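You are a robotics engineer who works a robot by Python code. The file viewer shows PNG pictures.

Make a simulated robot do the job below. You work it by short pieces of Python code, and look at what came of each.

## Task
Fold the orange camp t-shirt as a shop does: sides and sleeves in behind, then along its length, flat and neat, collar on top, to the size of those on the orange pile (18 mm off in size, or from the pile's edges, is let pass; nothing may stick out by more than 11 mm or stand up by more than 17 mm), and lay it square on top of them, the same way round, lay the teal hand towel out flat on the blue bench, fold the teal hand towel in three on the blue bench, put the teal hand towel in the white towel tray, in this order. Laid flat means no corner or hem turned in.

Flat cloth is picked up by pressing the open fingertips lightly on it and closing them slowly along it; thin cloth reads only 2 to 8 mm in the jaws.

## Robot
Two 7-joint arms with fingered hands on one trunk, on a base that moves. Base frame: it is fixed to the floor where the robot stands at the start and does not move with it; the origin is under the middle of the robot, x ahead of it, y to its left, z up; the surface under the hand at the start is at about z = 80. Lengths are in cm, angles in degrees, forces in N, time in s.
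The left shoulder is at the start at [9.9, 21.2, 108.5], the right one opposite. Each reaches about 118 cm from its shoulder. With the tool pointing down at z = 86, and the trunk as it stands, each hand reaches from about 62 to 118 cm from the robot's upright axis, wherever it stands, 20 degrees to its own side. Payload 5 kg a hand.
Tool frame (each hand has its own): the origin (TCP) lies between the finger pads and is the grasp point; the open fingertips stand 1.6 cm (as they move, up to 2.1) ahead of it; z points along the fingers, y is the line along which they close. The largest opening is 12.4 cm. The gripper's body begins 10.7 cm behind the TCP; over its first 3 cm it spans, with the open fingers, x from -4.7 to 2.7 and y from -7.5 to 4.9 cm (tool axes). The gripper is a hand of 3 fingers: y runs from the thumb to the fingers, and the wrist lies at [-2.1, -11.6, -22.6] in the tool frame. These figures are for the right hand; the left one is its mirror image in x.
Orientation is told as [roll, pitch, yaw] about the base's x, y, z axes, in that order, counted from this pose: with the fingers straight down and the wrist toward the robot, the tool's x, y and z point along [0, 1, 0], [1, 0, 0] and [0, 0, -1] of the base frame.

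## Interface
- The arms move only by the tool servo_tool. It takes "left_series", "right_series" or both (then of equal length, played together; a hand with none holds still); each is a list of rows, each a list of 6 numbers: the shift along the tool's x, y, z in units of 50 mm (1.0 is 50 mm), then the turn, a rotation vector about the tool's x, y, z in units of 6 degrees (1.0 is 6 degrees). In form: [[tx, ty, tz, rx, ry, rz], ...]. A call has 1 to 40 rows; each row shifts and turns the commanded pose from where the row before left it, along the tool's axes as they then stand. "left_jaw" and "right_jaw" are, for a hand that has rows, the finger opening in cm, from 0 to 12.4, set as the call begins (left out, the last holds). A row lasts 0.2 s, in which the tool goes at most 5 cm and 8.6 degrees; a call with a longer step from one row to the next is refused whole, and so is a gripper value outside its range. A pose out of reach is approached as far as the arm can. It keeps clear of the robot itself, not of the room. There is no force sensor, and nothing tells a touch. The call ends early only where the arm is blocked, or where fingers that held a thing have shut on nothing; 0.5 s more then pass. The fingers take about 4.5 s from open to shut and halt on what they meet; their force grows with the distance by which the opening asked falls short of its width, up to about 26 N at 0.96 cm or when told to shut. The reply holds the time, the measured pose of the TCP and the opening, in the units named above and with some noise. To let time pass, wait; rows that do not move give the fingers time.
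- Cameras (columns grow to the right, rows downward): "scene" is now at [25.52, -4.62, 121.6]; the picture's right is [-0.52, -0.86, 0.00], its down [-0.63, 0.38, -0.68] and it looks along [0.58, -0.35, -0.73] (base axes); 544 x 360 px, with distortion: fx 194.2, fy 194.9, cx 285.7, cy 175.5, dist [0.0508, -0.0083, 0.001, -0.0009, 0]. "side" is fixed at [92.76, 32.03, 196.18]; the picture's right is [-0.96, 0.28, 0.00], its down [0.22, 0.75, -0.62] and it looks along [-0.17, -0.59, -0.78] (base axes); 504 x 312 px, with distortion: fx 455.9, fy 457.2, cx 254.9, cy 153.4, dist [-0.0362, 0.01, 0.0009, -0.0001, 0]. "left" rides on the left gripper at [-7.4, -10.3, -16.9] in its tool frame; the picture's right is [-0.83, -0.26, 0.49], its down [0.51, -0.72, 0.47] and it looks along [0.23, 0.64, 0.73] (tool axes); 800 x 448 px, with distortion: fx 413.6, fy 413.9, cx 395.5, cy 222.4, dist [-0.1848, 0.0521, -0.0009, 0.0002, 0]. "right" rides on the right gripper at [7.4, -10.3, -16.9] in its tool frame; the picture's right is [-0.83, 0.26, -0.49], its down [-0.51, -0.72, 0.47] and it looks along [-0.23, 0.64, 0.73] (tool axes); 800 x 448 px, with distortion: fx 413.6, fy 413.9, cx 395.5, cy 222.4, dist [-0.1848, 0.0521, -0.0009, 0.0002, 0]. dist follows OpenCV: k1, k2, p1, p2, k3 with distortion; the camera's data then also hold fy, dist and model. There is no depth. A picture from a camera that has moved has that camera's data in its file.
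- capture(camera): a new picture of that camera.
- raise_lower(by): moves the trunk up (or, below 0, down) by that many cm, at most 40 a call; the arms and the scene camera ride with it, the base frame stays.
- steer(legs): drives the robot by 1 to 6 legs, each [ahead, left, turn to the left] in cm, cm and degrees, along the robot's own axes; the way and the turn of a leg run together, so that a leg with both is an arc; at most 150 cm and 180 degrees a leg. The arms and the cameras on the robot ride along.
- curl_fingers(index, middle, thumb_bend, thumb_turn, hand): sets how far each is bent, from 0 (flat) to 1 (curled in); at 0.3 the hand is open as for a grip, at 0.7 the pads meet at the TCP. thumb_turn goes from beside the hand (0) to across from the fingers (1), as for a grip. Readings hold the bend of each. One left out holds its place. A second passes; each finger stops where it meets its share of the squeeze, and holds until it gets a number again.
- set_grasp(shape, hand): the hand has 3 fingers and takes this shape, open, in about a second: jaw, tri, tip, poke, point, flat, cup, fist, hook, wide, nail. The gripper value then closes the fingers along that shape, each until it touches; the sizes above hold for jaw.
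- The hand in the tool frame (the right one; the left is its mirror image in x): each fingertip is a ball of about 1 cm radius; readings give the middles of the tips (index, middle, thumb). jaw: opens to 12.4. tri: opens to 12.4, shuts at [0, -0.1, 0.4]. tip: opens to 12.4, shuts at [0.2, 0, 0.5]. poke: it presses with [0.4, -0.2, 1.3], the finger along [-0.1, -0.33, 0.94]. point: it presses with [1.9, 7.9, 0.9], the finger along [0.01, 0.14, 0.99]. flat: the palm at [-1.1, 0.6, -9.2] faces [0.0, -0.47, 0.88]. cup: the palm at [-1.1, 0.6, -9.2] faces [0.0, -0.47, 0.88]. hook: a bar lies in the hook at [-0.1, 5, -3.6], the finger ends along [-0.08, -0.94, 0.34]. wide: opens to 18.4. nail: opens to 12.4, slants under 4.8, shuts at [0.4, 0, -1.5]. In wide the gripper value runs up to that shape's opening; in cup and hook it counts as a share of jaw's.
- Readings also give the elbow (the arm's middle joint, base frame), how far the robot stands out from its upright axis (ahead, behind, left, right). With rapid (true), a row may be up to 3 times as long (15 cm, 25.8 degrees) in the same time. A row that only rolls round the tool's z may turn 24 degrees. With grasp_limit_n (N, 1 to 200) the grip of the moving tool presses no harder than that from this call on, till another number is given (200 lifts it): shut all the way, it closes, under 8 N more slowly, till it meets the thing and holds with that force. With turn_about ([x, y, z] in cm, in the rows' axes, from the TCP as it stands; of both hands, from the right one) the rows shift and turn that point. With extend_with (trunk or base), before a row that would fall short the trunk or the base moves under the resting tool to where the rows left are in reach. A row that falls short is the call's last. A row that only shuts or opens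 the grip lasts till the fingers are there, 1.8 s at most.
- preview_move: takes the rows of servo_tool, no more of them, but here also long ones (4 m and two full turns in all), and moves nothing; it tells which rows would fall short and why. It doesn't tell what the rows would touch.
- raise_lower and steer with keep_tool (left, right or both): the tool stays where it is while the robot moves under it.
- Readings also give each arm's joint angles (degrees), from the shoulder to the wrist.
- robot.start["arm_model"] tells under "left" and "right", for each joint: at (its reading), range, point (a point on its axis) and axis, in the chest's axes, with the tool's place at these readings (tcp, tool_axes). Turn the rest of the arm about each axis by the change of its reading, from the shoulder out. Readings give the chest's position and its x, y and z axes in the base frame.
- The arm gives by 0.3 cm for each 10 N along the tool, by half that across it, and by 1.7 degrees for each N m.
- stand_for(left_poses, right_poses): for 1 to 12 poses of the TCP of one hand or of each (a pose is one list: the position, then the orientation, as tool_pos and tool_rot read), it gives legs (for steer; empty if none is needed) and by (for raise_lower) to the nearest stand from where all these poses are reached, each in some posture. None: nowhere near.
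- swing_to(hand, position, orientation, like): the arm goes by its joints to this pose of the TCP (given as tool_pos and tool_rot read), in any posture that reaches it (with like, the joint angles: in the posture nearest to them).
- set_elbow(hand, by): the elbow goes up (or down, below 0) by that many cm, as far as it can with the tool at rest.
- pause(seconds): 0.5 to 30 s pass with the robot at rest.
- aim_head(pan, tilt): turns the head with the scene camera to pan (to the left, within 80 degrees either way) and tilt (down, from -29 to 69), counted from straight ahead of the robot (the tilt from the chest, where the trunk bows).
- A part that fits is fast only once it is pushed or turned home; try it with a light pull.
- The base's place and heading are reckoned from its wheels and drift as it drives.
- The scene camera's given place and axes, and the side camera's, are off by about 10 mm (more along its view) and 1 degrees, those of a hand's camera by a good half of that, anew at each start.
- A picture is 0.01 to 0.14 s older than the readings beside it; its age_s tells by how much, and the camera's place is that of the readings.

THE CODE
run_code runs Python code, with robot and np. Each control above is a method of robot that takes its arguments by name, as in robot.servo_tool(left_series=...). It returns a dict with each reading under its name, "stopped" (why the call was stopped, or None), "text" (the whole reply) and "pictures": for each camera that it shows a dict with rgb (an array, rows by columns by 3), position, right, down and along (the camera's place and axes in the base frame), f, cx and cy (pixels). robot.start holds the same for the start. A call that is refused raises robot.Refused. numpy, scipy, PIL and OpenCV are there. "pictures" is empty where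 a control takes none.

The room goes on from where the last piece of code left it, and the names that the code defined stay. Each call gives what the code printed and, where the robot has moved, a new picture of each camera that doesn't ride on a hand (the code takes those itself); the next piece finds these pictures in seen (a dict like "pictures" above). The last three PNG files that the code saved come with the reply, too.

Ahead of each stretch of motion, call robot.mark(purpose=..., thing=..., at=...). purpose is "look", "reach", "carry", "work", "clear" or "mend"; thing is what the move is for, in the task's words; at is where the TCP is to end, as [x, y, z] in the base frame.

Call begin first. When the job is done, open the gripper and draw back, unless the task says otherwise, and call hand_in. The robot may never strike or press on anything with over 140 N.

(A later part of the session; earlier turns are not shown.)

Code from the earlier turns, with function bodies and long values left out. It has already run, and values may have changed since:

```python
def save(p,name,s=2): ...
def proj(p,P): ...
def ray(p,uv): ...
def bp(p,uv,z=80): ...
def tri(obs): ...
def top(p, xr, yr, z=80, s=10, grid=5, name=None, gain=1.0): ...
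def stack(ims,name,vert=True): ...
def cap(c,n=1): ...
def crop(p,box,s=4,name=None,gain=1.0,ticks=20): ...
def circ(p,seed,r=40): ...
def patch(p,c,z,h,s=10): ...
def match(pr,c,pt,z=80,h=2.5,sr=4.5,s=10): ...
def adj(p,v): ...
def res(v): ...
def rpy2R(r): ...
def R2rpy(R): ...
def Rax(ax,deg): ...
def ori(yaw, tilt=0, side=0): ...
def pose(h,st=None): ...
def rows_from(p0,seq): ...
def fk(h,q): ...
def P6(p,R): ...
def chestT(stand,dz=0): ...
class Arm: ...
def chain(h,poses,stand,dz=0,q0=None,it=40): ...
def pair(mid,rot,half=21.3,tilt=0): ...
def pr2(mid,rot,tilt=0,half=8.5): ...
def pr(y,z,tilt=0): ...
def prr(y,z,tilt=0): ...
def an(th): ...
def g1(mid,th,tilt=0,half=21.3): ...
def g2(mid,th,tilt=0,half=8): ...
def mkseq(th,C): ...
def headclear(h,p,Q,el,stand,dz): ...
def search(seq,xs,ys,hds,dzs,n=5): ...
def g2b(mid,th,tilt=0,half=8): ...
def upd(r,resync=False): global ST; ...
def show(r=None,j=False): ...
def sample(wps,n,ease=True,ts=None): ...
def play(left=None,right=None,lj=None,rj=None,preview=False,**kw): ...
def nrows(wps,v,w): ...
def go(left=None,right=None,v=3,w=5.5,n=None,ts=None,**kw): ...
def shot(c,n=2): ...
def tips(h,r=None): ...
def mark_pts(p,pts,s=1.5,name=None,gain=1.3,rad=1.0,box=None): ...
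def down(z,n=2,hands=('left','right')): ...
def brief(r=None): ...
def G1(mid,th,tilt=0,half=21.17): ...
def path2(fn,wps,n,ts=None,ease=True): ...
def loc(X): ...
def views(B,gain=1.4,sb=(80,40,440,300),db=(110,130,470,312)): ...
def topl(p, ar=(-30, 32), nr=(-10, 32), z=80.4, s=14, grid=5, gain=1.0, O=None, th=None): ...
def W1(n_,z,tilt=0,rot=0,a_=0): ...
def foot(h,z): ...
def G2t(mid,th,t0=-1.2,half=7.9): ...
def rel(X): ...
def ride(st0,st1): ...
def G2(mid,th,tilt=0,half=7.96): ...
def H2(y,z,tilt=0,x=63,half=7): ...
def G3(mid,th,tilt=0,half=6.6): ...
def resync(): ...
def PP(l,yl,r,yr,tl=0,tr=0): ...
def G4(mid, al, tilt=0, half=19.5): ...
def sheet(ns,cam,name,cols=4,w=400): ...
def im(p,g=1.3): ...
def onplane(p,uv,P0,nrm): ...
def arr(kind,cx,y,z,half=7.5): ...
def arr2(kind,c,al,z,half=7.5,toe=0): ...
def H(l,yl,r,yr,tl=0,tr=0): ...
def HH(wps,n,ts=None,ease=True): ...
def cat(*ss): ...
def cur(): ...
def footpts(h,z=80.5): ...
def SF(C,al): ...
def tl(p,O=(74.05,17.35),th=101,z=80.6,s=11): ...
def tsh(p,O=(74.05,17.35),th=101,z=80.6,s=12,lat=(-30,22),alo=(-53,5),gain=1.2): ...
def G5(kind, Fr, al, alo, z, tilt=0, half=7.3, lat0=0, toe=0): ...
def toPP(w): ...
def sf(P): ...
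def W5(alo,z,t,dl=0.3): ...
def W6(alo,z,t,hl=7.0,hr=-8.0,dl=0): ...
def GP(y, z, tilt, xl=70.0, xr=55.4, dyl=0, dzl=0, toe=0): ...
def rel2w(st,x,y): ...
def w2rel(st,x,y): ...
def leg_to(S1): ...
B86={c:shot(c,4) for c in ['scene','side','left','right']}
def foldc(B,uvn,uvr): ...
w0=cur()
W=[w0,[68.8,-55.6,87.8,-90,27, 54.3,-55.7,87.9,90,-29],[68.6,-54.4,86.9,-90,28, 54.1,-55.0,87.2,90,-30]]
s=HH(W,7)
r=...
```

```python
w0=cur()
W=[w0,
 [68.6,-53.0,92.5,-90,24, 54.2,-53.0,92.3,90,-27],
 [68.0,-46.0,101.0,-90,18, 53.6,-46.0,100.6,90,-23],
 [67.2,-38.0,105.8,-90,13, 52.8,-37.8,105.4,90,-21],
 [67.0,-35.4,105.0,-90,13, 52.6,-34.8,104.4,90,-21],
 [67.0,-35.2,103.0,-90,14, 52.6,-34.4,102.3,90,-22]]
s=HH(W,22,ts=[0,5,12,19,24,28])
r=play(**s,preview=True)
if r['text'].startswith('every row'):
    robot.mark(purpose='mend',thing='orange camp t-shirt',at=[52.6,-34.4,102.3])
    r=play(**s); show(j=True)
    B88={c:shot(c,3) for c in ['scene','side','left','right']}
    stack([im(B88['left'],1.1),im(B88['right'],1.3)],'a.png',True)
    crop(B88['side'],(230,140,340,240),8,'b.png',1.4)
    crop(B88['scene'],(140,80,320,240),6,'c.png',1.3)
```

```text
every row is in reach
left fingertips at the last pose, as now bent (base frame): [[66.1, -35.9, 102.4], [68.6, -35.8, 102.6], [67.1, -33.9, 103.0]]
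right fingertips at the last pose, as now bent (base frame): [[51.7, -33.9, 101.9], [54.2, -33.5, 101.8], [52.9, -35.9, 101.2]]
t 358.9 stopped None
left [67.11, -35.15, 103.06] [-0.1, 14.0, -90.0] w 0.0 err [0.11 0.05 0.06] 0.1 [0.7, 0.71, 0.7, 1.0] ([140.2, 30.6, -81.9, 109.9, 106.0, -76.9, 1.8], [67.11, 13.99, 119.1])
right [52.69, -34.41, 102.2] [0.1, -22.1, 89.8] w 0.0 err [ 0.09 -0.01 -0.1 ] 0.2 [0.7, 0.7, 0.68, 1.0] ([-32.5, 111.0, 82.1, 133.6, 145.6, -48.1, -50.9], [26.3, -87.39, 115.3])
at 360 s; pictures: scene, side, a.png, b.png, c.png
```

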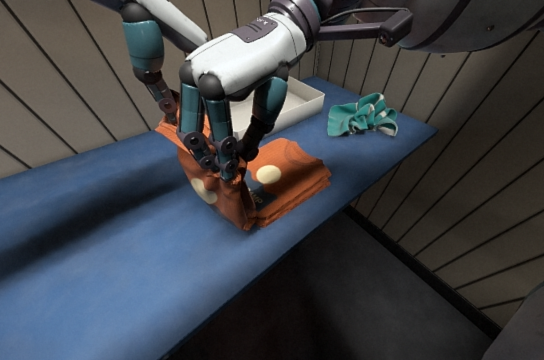

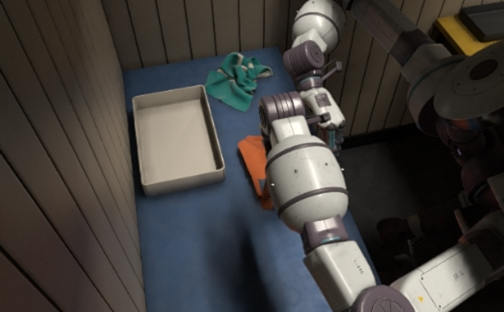

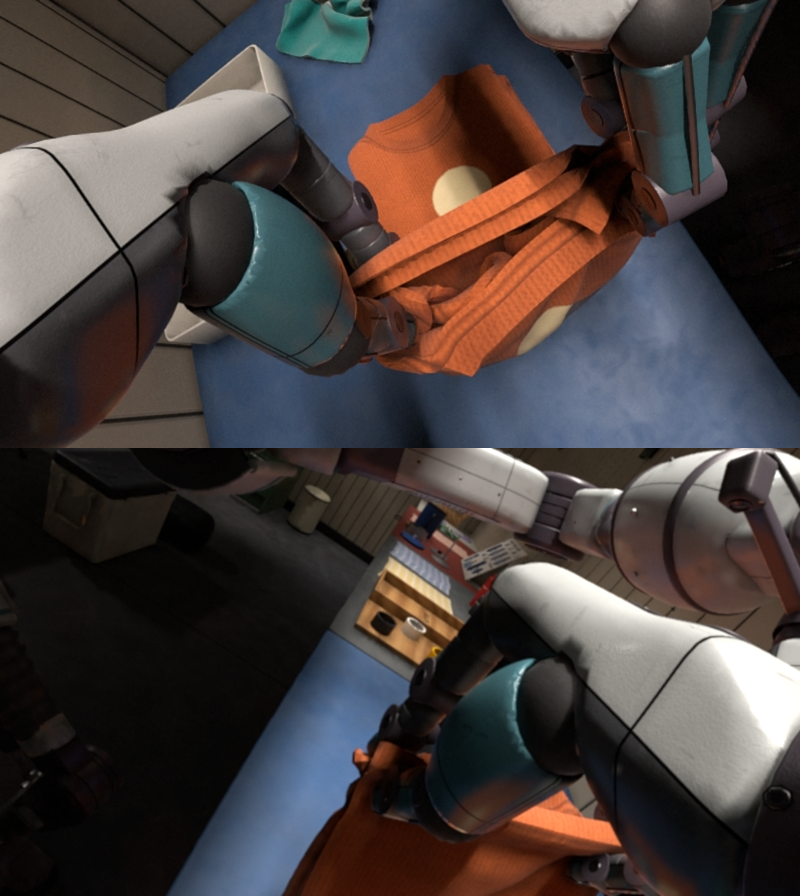

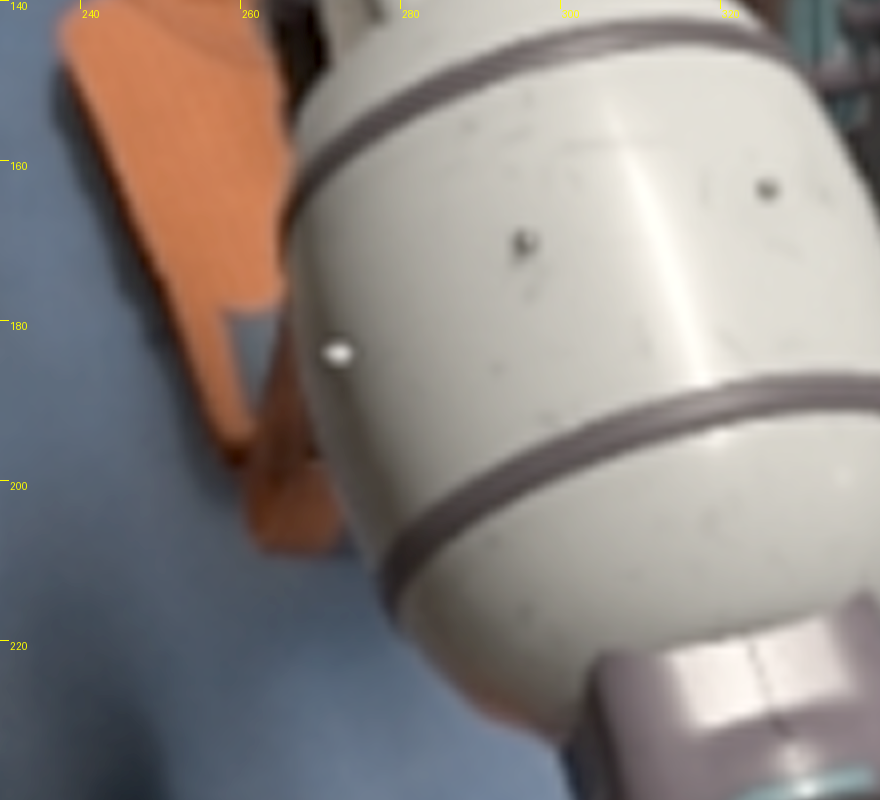

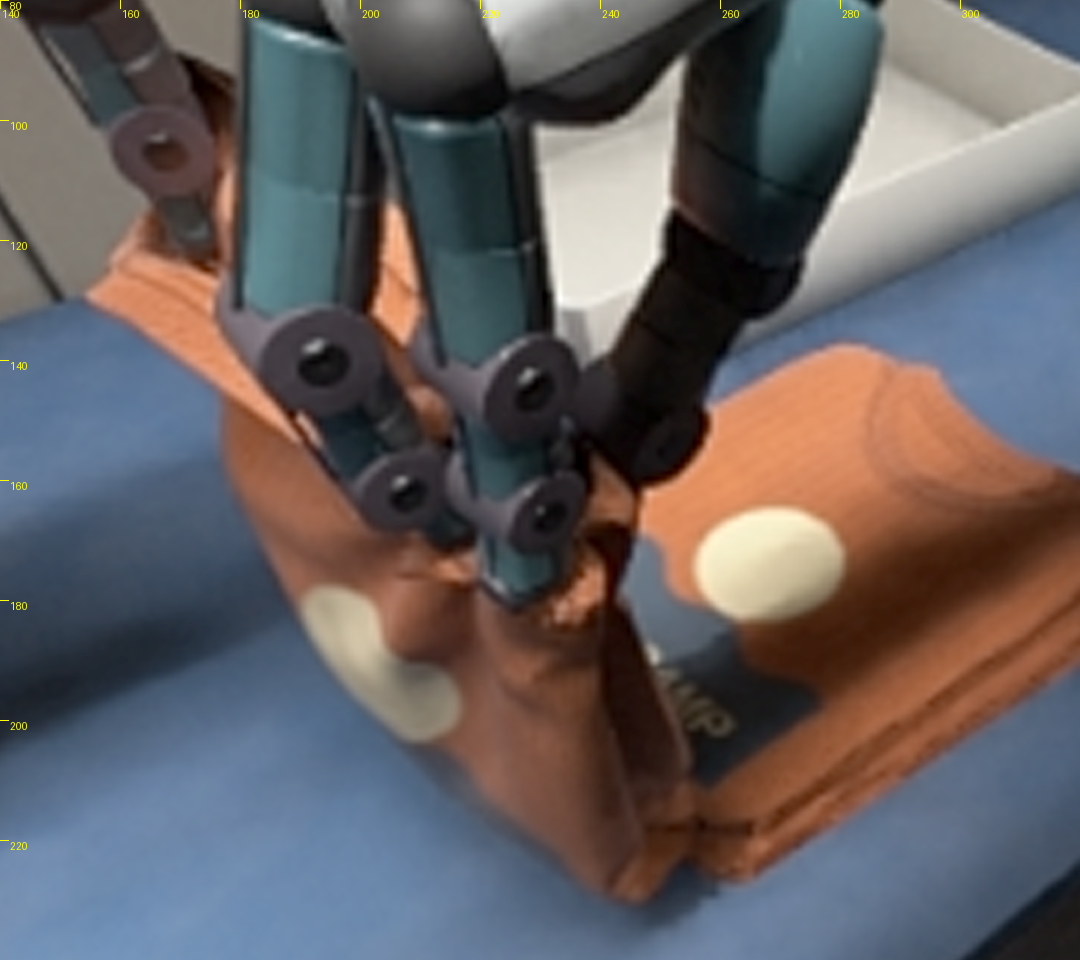

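```python
for z in [82,83,84,85]:
    print(z,'near',bp(B88['scene'],(246,227),z).round(1),bp(B88['scene'],(252,215),z+1).round(1),'side far',bp(B88['side'],(263,208),z).round(1))
print('circle',tri([(B88['scene'],(203,190)),(B88['left'],(545,328))]))
```

```text
82 near [[ 54.7 -35.5  82. ]] [[ 55.6 -37.8  83. ]] side far [[ 71.5 -35.1  82. ]]
83 near [[ 54.1 -35.3  83. ]] [[ 55.1 -37.6  84. ]] side far [[ 71.6 -34.5  83. ]]
84 near [[ 53.6 -35.1  84. ]] [[ 54.5 -37.3  85. ]] side far [[ 71.8 -33.9  84. ]]
85 near [[ 53.1 -34.9  85. ]] [[ 53.9 -37.1  86. ]] side far [[ 72.  -33.4  85. ]]
circle (array([ 61.38789539, -31.82796337,  91.12298612]), [0.19, 0.19])
at 360 s; pictures: none, as the robot has not moved
```

```python
w0=cur()
W=[w0,
 [67.1,-40.3,102.2,-90,16, 52.7,-40.0,101.4,90,-23],
 [67.4,-46.4,98.3,-90,20, 53.0,-46.5,97.7,90,-25],
 [67.8,-51.0,93.2,-90,23, 53.4,-51.3,92.8,90,-27],
 [68.1,-53.0,89.6,-90,26, 53.7,-53.3,89.4,90,-28]]
s=HH(W,16,ts=[0,5,11,17,22])
r=play(**s,preview=True)
if r['text'].startswith('every row'):
    robot.mark(purpose='carry',thing='orange camp t-shirt',at=[53.9,-55.5,87.3])
    r=play(**s); show(j=True)
    B89={c:shot(c,3) for c in ['scene','side','left','right']}
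    stack([im(B89['left'],1.1),im(B89['right'],1.3)],'a.png',True)
    stack([top(B89['side'],(47,80),(-68,-30),84.7,14,gain=1.3),top(B89['scene'],(47,80),(-68,-30),84.7,14,gain=1.3)],'b.png',False)
    crop(B89['scene'],(200,100,360,240),6,'c.png',1.1)
```

```text
every row is in reach
left fingertips at the last pose, as now bent (base frame): [[67.2, -53.5, 88.8], [69.7, -53.5, 89.0], [68.2, -51.7, 89.9]]
right fingertips at the last pose, as now bent (base frame): [[52.8, -52.7, 89.0], [55.3, -52.5, 89.0], [54.0, -54.7, 88.0]]
t 364.1 stopped None
left [68.19, -52.97, 89.71] [0.0, 26.1, -90.0] w 0.0 err [0.09 0.03 0.11] 0.1 [0.7, 0.71, 0.7, 1.0] ([135.9, 4.0, -93.2, 87.1, 99.0, -77.2, 3.0], [68.98, -8.19, 115.98])
right [53.84, -53.26, 89.31] [-0.1, -27.7, 90.0] w 0.0 err [ 0.14  0.04 -0.09] 0.3 [0.7, 0.7, 0.68, 1.0] ([-43.0, 95.5, 73.0, 119.6, 152.6, -64.7, -84.8], [14.6, -89.29, 108.7])
at 365 s; pictures: scene, side, a.png, b.png, c.png
```

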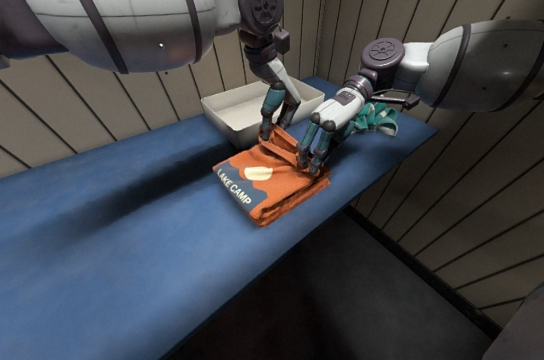

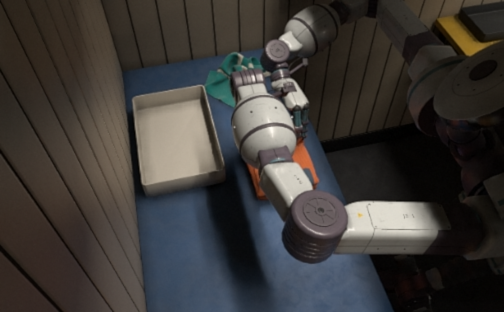

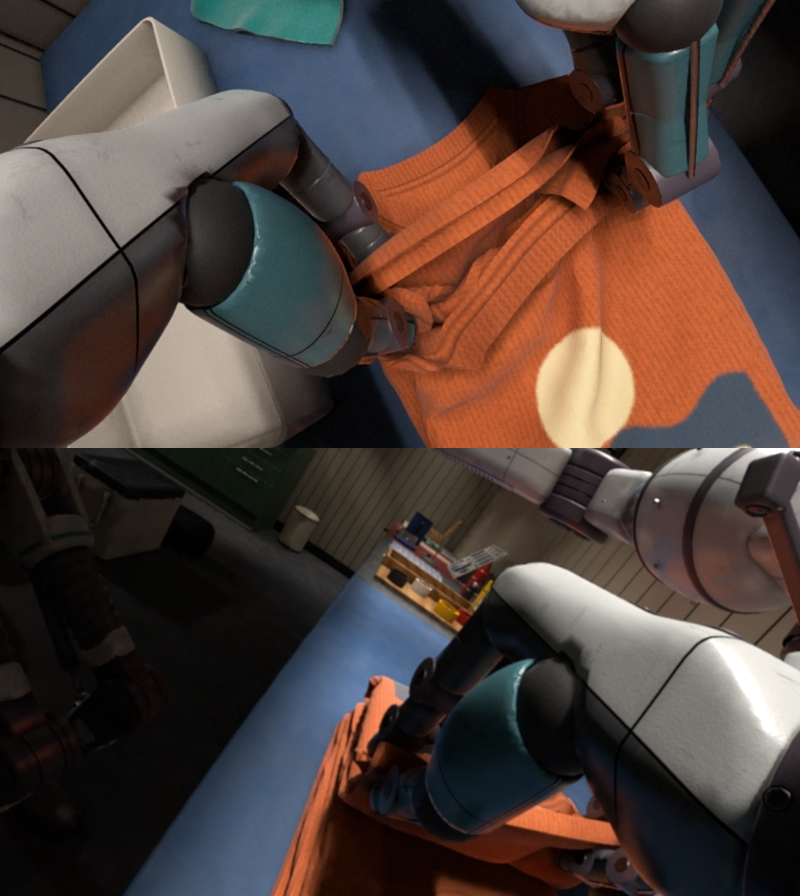

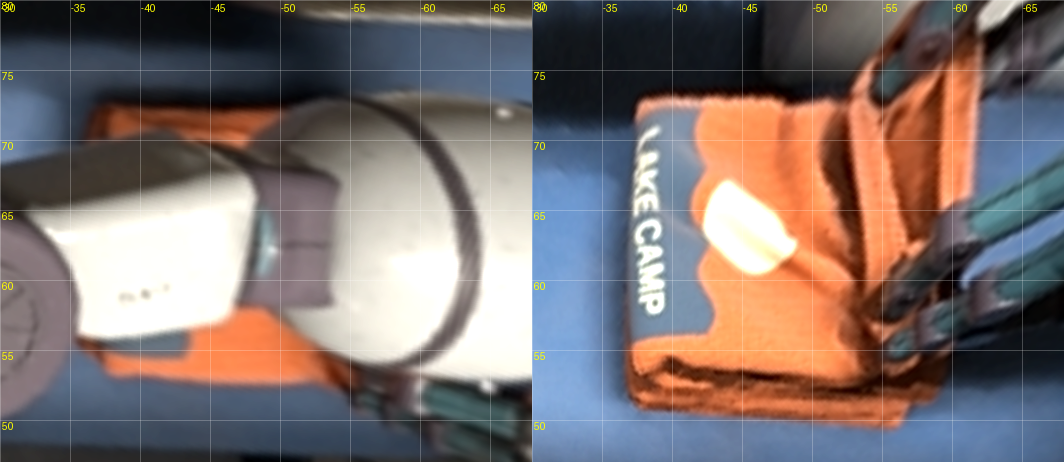

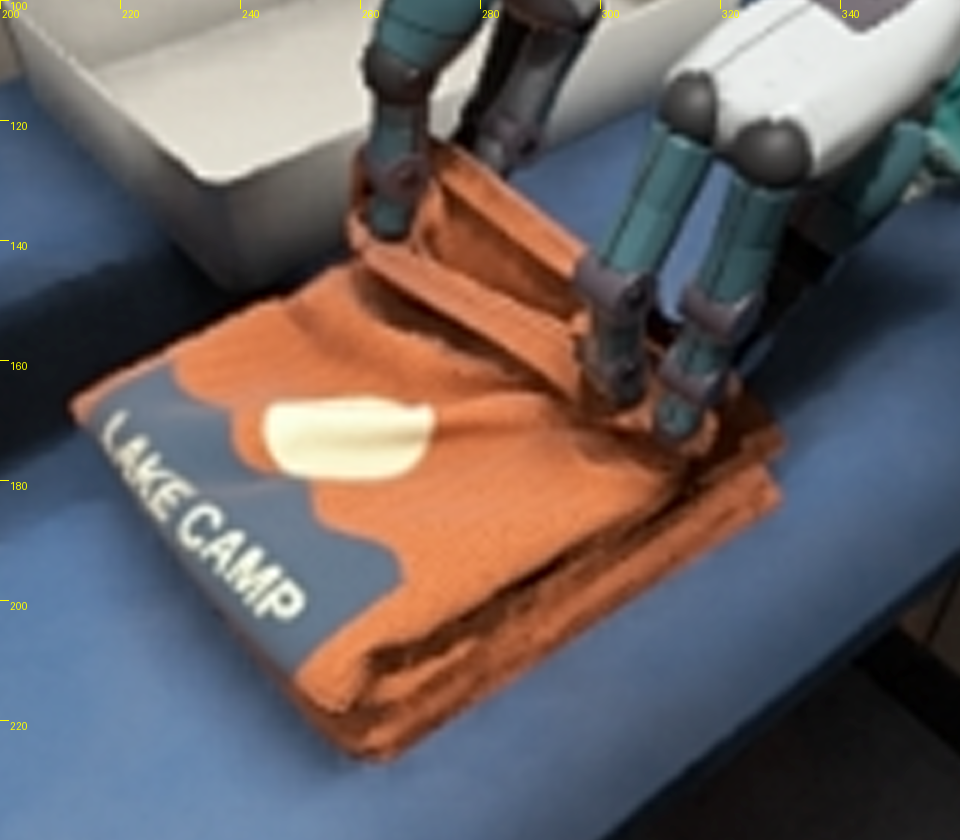

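```python
w0=cur()
W=[w0,[68.3,-54.3,88.2,-90,28, 53.9,-54.6,88.2,90,-29],[68.4,-55.3,87.0,-90,30, 54.0,-55.6,87.2,90,-30]]
s=HH(W,6)
r=play(**s,preview=True)
if r['text'].startswith('every row'):
    r=play(**s); show(j=True)
    B90={c:shot(c,3) for c in ['scene','side','left','right']}
    stack([im(B90['left'],1.1),im(B90['right'],1.3)],'a.png',True)
    stack([top(B90['side'],(47,80),(-68,-30),84.7,14,gain=1.3),top(B90['scene'],(47,80),(-68,-30),84.7,14,gain=1.3)],'b.png',False)
    crop(B90['scene'],(200,100,360,240),6,'c.png',1.1)
```

```text
every row is in reach
left fingertips at the last pose, as now bent (base frame): [[67.5, -55.8, 86.3], [70.0, -55.8, 86.5], [68.5, -54.0, 87.4]]
right fingertips at the last pose, as now bent (base frame): [[53.1, -55.0, 86.9], [55.6, -54.7, 86.8], [54.3, -56.8, 85.8]]
t 366.4 stopped None
left [68.44, -55.32, 87.15] [0.1, 30.0, -90.2] w 0.0 err [ 0.04 -0.02  0.15] 0.3 [0.7, 0.71, 0.7, 1.0] ([134.9, -1.3, -95.7, 80.8, 99.3, -78.7, 1.2], [68.1, -12.5, 115.19])
right [54.12, -55.54, 87.11] [0.0, -30.1, 90.0] w 0.0 err [ 0.12  0.06 -0.09] 0.1 [0.7, 0.7, 0.68, 1.0] ([-49.0, 95.2, 75.2, 115.8, 154.9, -67.0, -90.5], [14.41, -89.28, 108.1])
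at 371 s; pictures: scene, side, a.png, b.png, c.png
```

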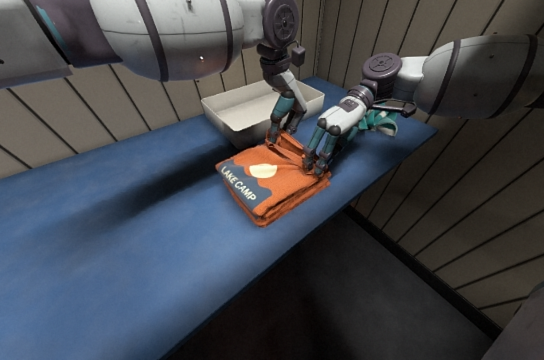

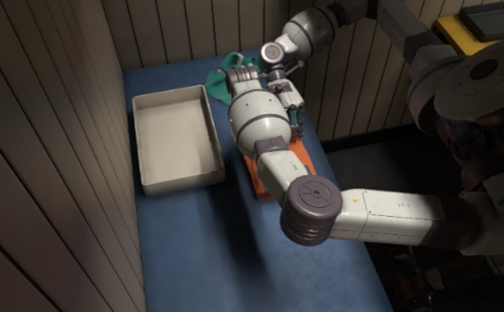

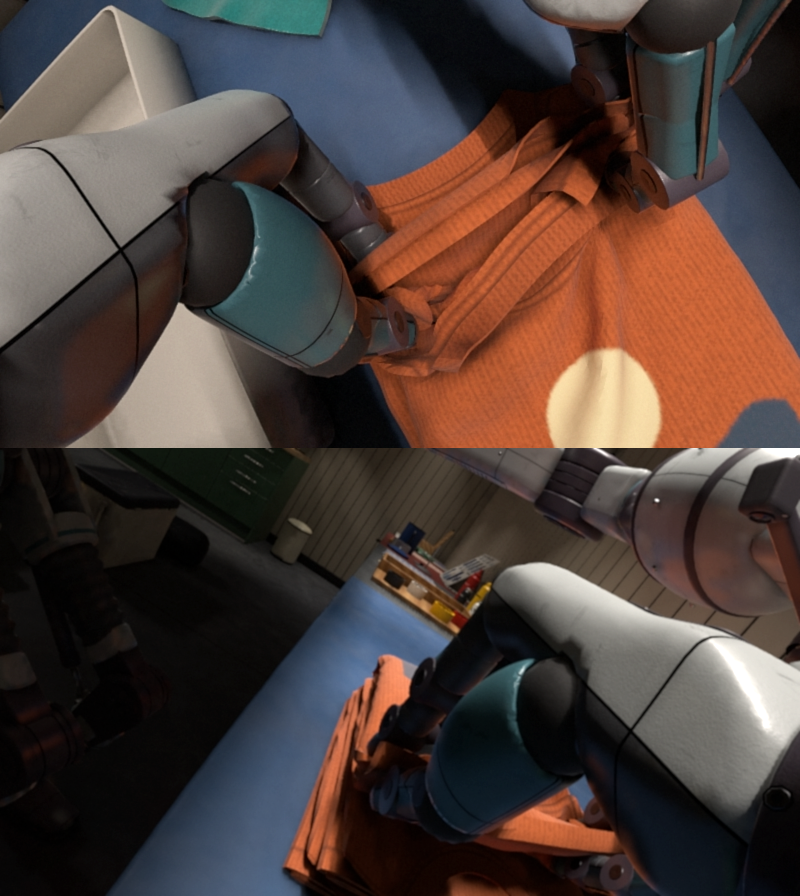

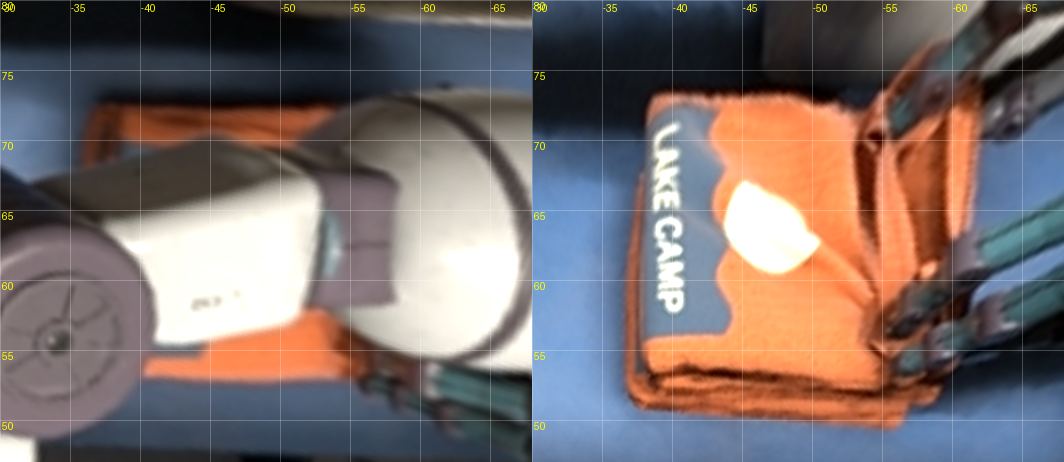

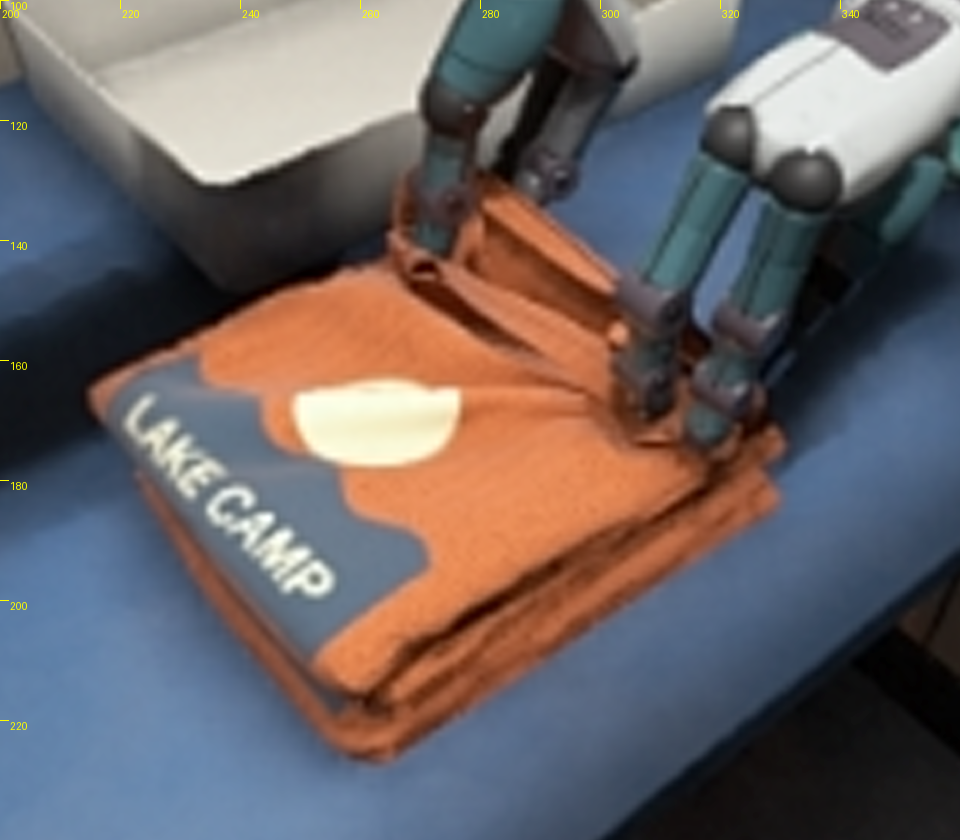

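```python
w0=cur()
w1=[68.4,-57.2,87.2,-90,14, 54.0,-57.6,87.0,90,-14]
w2=[68.4,-65.0,87.0,-90,12, 54.0,-65.0,86.8,90,-12]
w3=[68.4,-67.0,93.0,-90,8, 54.0,-67.0,93.0,90,-8]
s1=HH([w0,w1],8); s2=HH([w1,w2,w3],11)
s=cat(s1,s2)
r=play(**s,preview=True)
if r['text'].startswith('every row'):
    robot.mark(purpose='clear',thing='orange camp t-shirt',at=[54.0,-67.0,93.0])
    r=play(**s1,lj=4,rj=4); show(); print(tips('left').round(1),tips('right').round(1))
    B91={c:shot(c,2) for c in ['scene','left','right']}
    stack([im(B91['left'],1.1),im(B91['right'],1.3)],'a.png',True)
    crop(B91['scene'],(200,100,360,240),6,'c.png',1.1)
```

```text
every row is in reach
left fingertips at the last pose, as now bent (base frame): [[67.5, -67.7, 92.5], [70.0, -67.7, 92.7], [68.5, -65.7, 92.9]]
right fingertips at the last pose, as now bent (base frame): [[53.1, -66.6, 92.5], [55.6, -66.2, 92.3], [54.3, -68.7, 92.1]]
t 372.7 stopped None
left [68.52, -57.2, 87.32] [0.1, 14.2, -90.2] w 3.95 err [0.12 0.   0.12] 0.3 [0.57, 0.57, 0.57, 1.0] 
right [54.18, -57.58, 86.84] [-0.1, -14.3, 89.9] w 3.46 err [ 0.18  0.02 -0.16] 0.3 [0.58, 0.59, 0.6, 1.0] 
[[ 67.6 -59.9  86. ]
 [ 70.1 -60.   86.1]
 [ 68.5 -54.1  87.7]] [[ 53.5 -54.7  87. ]
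 [ 55.7 -54.9  87. ]
 [ 54.2 -59.7  85.9]]
at 375 s; pictures: scene, side, a.png, c.png
```

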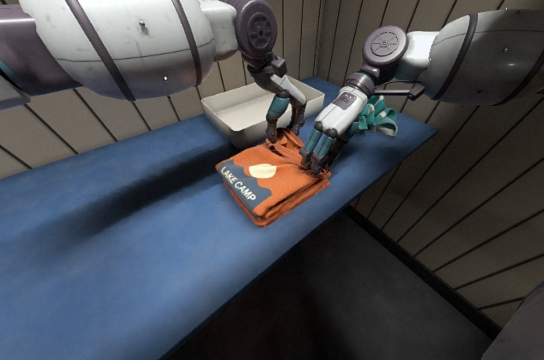

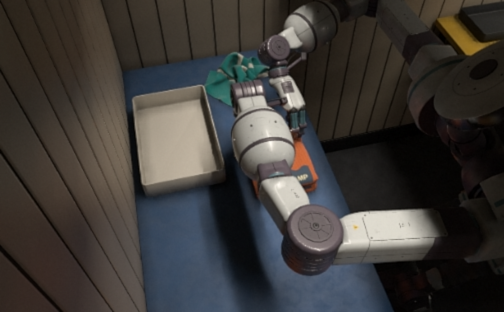

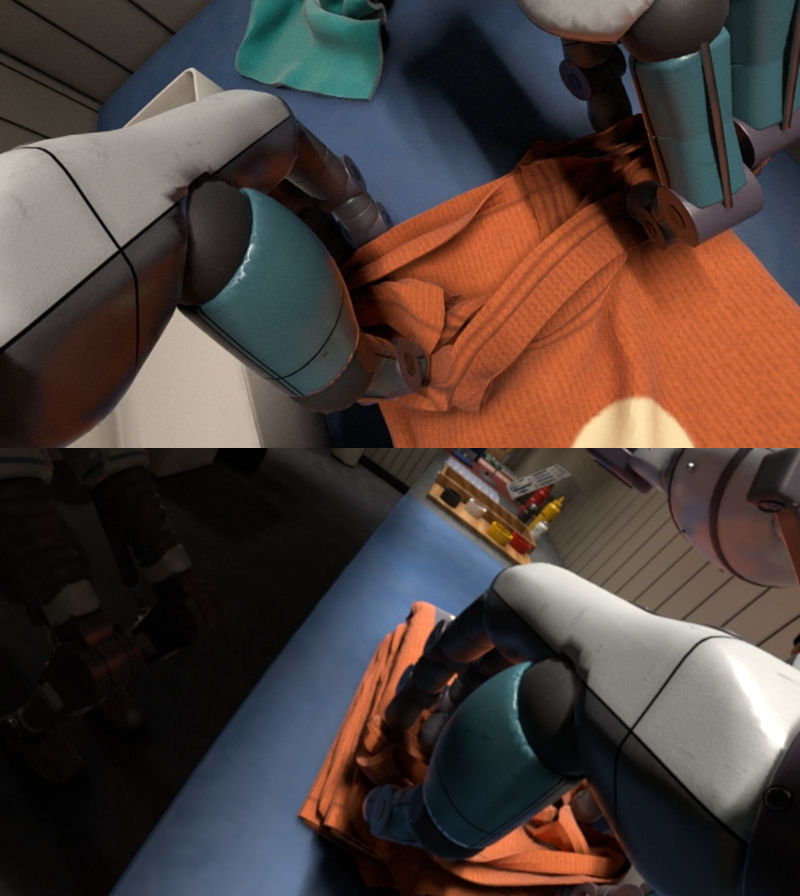

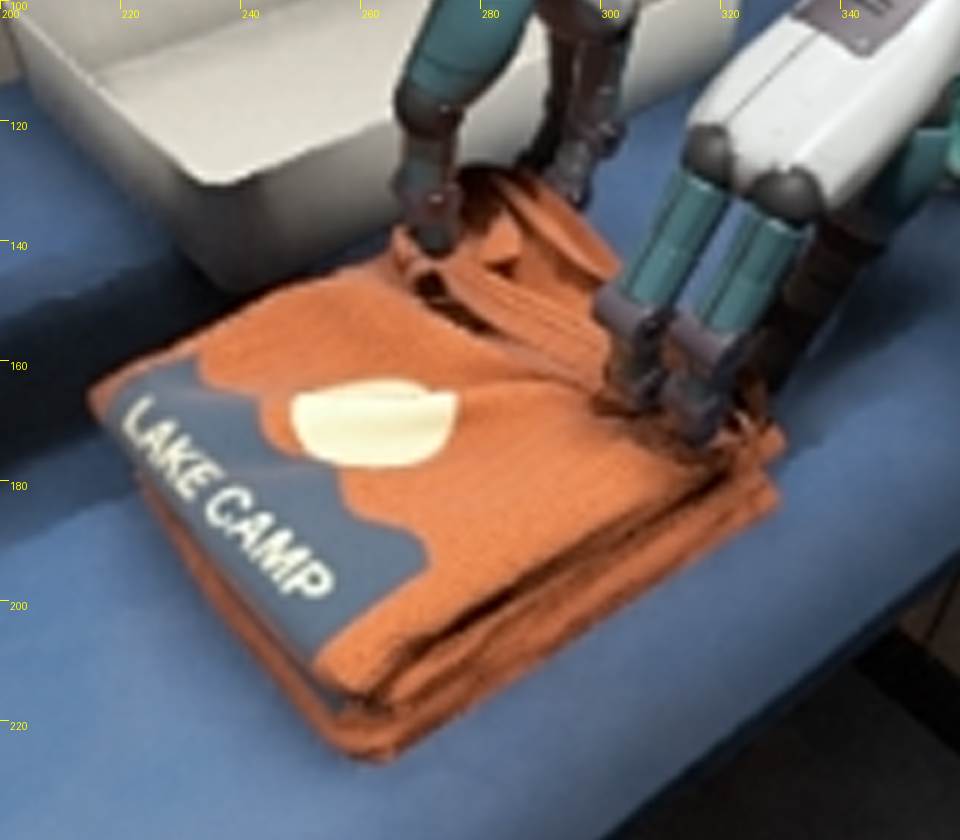

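```python
w1=cur()
w2=[68.4,-65.0,86.8,-90,10, 54.0,-65.0,86.7,90,-10]
w3=[68.4,-66.5,93.0,-90,8, 54.0,-67.0,93.0,90,-8]
s2=HH([w1,w2,w3],12)
r=play(**s2); show(); print(tips('left').round(1),tips('right').round(1))
B92={c:shot(c,4) for c in ['scene','side','left','right']}
stack([im(B92['left'],1.1),im(B92['right'],1.3)],'a.png',True)
stack([top(B92['left'],(47,80),(-68,-35),85.5,16,gain=1.1),top(B92['scene'],(47,80),(-68,-35),85.5,16,gain=1.1)],'b.png',False)
crop(B92['scene'],(200,100,360,240),6,'c.png',1.1)
```

```text
t 377.7 stopped None
left [68.46, -66.51, 93.06] [-0.1, 8.1, -90.1] w 3.95 err [ 0.06 -0.01  0.06] 0.2 [0.57, 0.57, 0.57, 1.0] 
right [54.09, -66.95, 92.91] [0.1, -8.1, 89.9] w 3.95 err [ 0.09  0.05 -0.09] 0.2 [0.58, 0.57, 0.58, 1.0] 
[[ 67.6 -69.4  92.1]
 [ 70.1 -69.4  92.1]
 [ 68.4 -63.3  93.1]] [[ 53.3 -64.1  92.8]
 [ 55.6 -63.9  92.9]
 [ 54.2 -70.   92. ]]
at 378 s; pictures: scene, side, a.png, b.png, c.png
```

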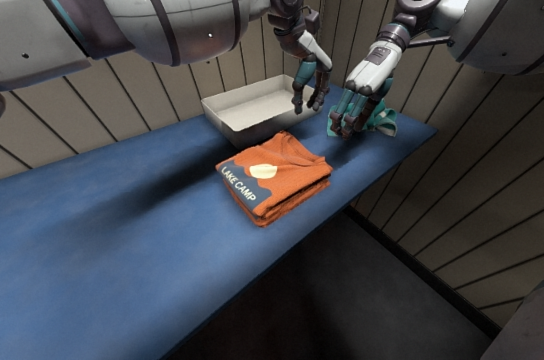

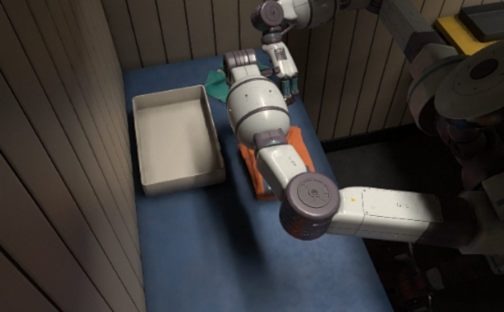

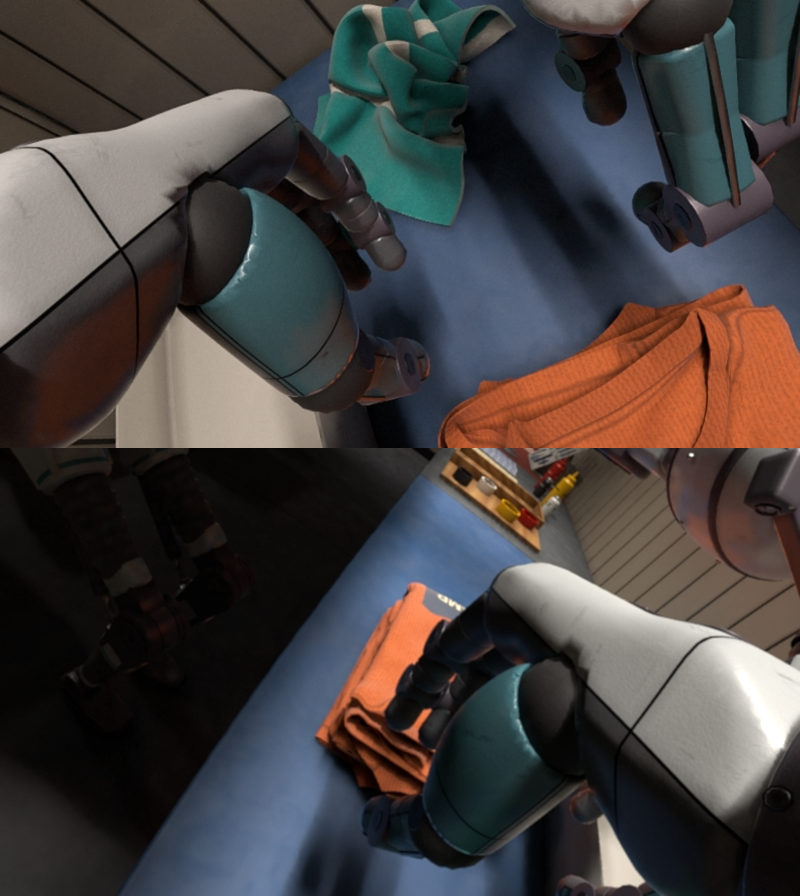

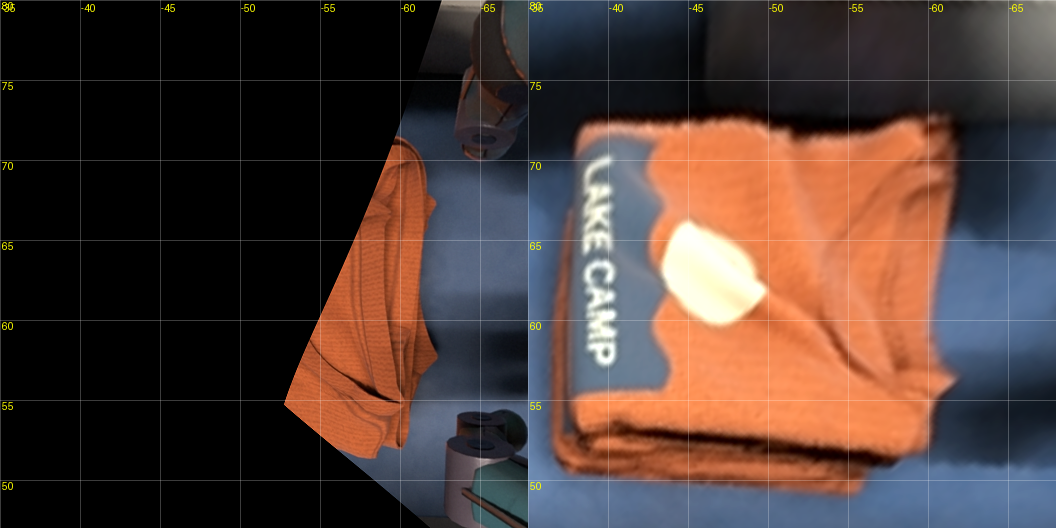

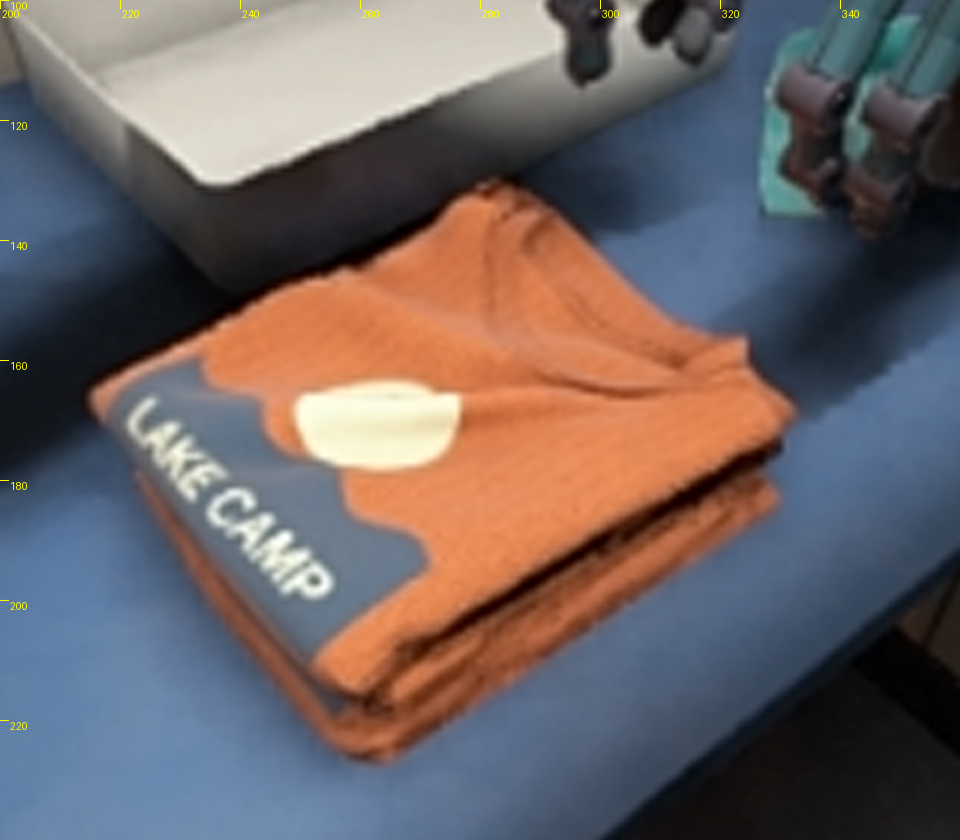

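```python
crop(B92['left'],(420,260,800,448),3,'a.png',1.0)
crop(B92['right'],(300,120,480,360),4.5,'b.png',1.4)
crop(B92['scene'],(265,120,345,195),12,'c.png',0.9,ticks=10)
print('near tip',tri([(B92['scene'],(324,156.5)),(B92['left'],(695,305))]))
print('near sh',tri([(B92['scene'],(332.5,168)),(B92['left'],(775,305))]))
```

```text
near tip (array([ 55.17911733, -60.17690275,  87.08281219]), [0.13, 0.13])
near sh (array([ 51.575288  , -58.60114731,  86.70109441]), [0.27, 0.27])
at 378 s; pictures: a.png, b.png, c.png
```

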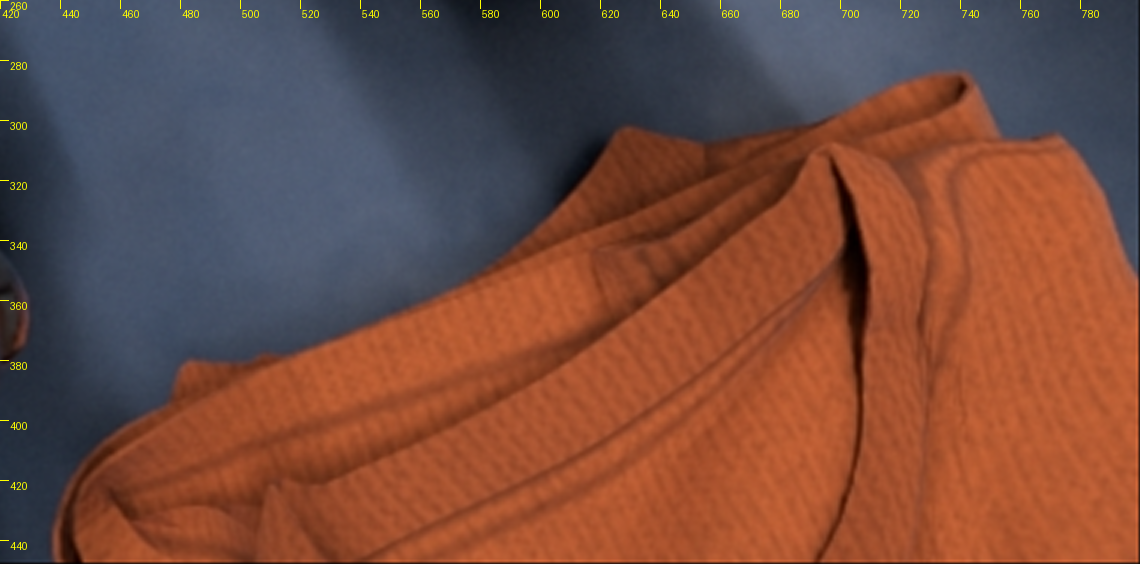

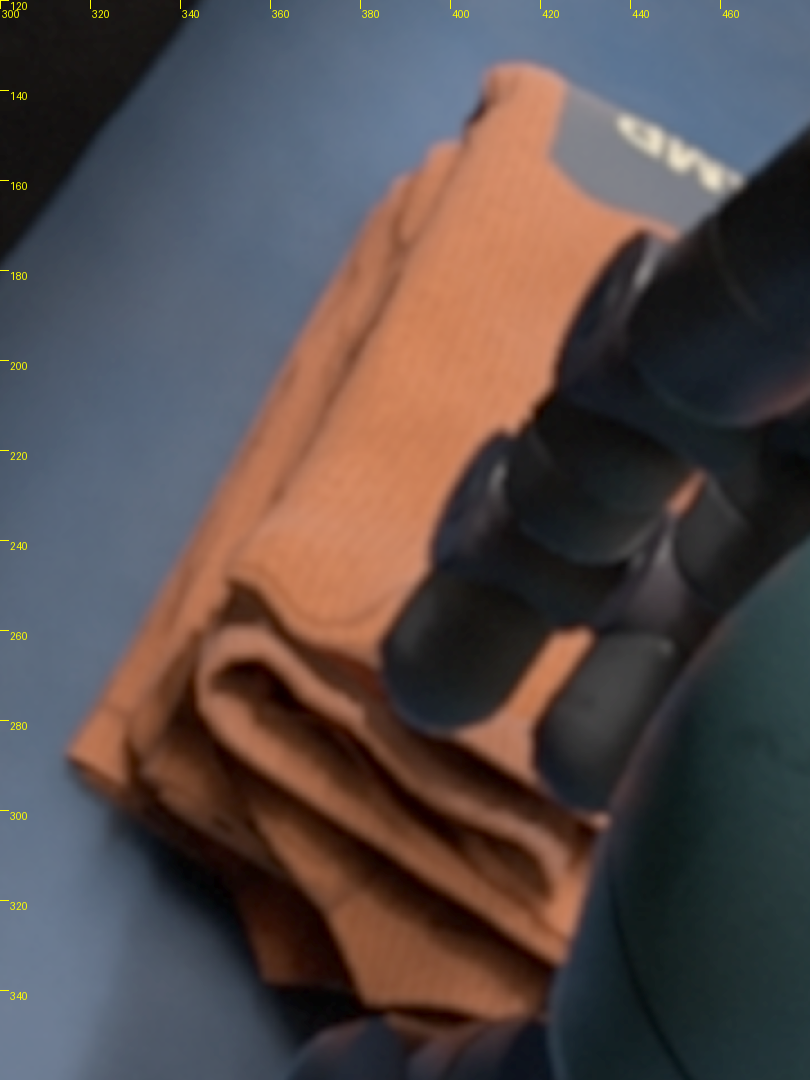

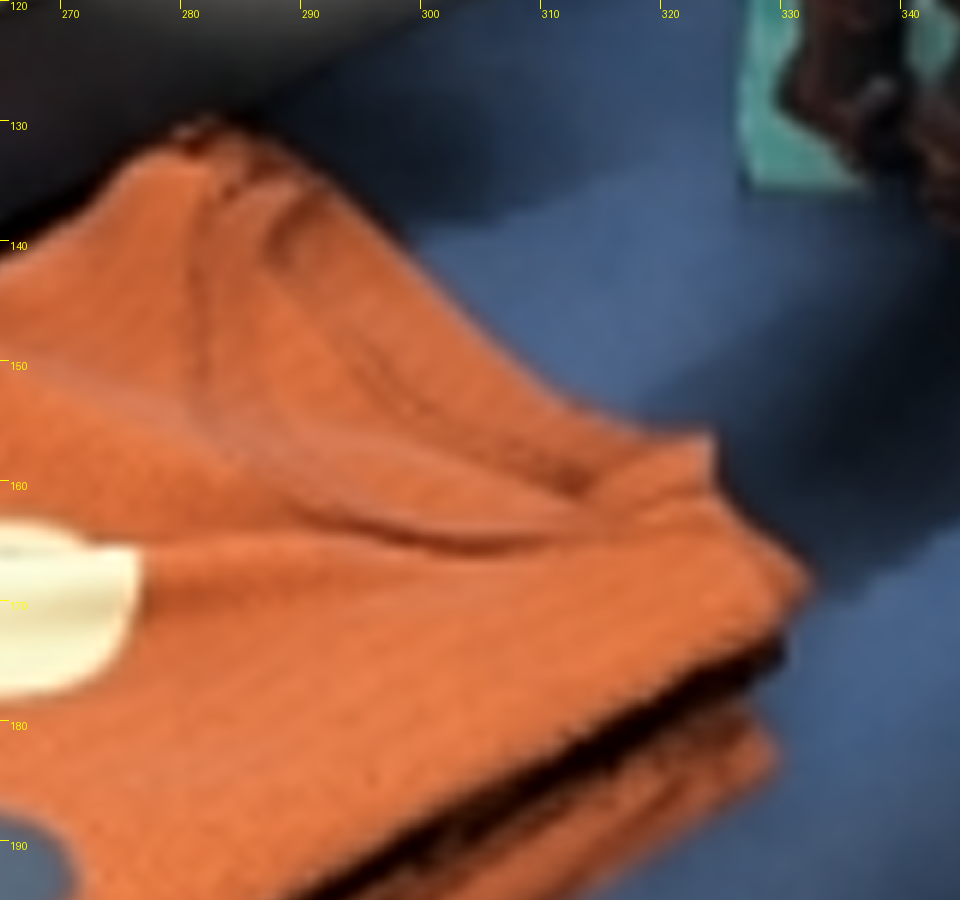

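```python
w0=cur()
w1=[73.5,-57.0,96.5,-90,8]+w0[5:]
w2=[73.5,-50.0,96.5,-90,8]+w0[5:]
robot.mark(purpose='reach',thing='orange camp t-shirt',at=[73.5,-50.0,96.5])
r=play(left=HH([w0,w1],6)['left'],lj=2.0)
B93={c:shot(c,4) for c in ['left']}
r=play(left=HH([w1,w2],4)['left']); show()
B94={c:shot(c,4) for c in ['scene','side','left','right']}
stack([im(B93['left'],1.0),im(B94['left'],1.0)],'a.png',True)
stack([top(B93['left'],(47,80),(-68,-35),85.5,16,gain=1.0),top(B94['left'],(47,80),(-68,-35),85.5,16,gain=1.0)],'b.png',False)
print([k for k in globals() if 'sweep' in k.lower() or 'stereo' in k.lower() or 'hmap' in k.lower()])
```

```text
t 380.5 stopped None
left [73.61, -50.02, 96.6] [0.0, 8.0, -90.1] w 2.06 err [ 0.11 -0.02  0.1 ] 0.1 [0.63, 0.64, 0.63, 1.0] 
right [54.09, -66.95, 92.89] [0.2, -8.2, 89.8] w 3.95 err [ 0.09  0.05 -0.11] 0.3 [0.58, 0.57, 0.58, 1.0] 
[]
at 380 s; pictures: scene, side, a.png, b.png
```

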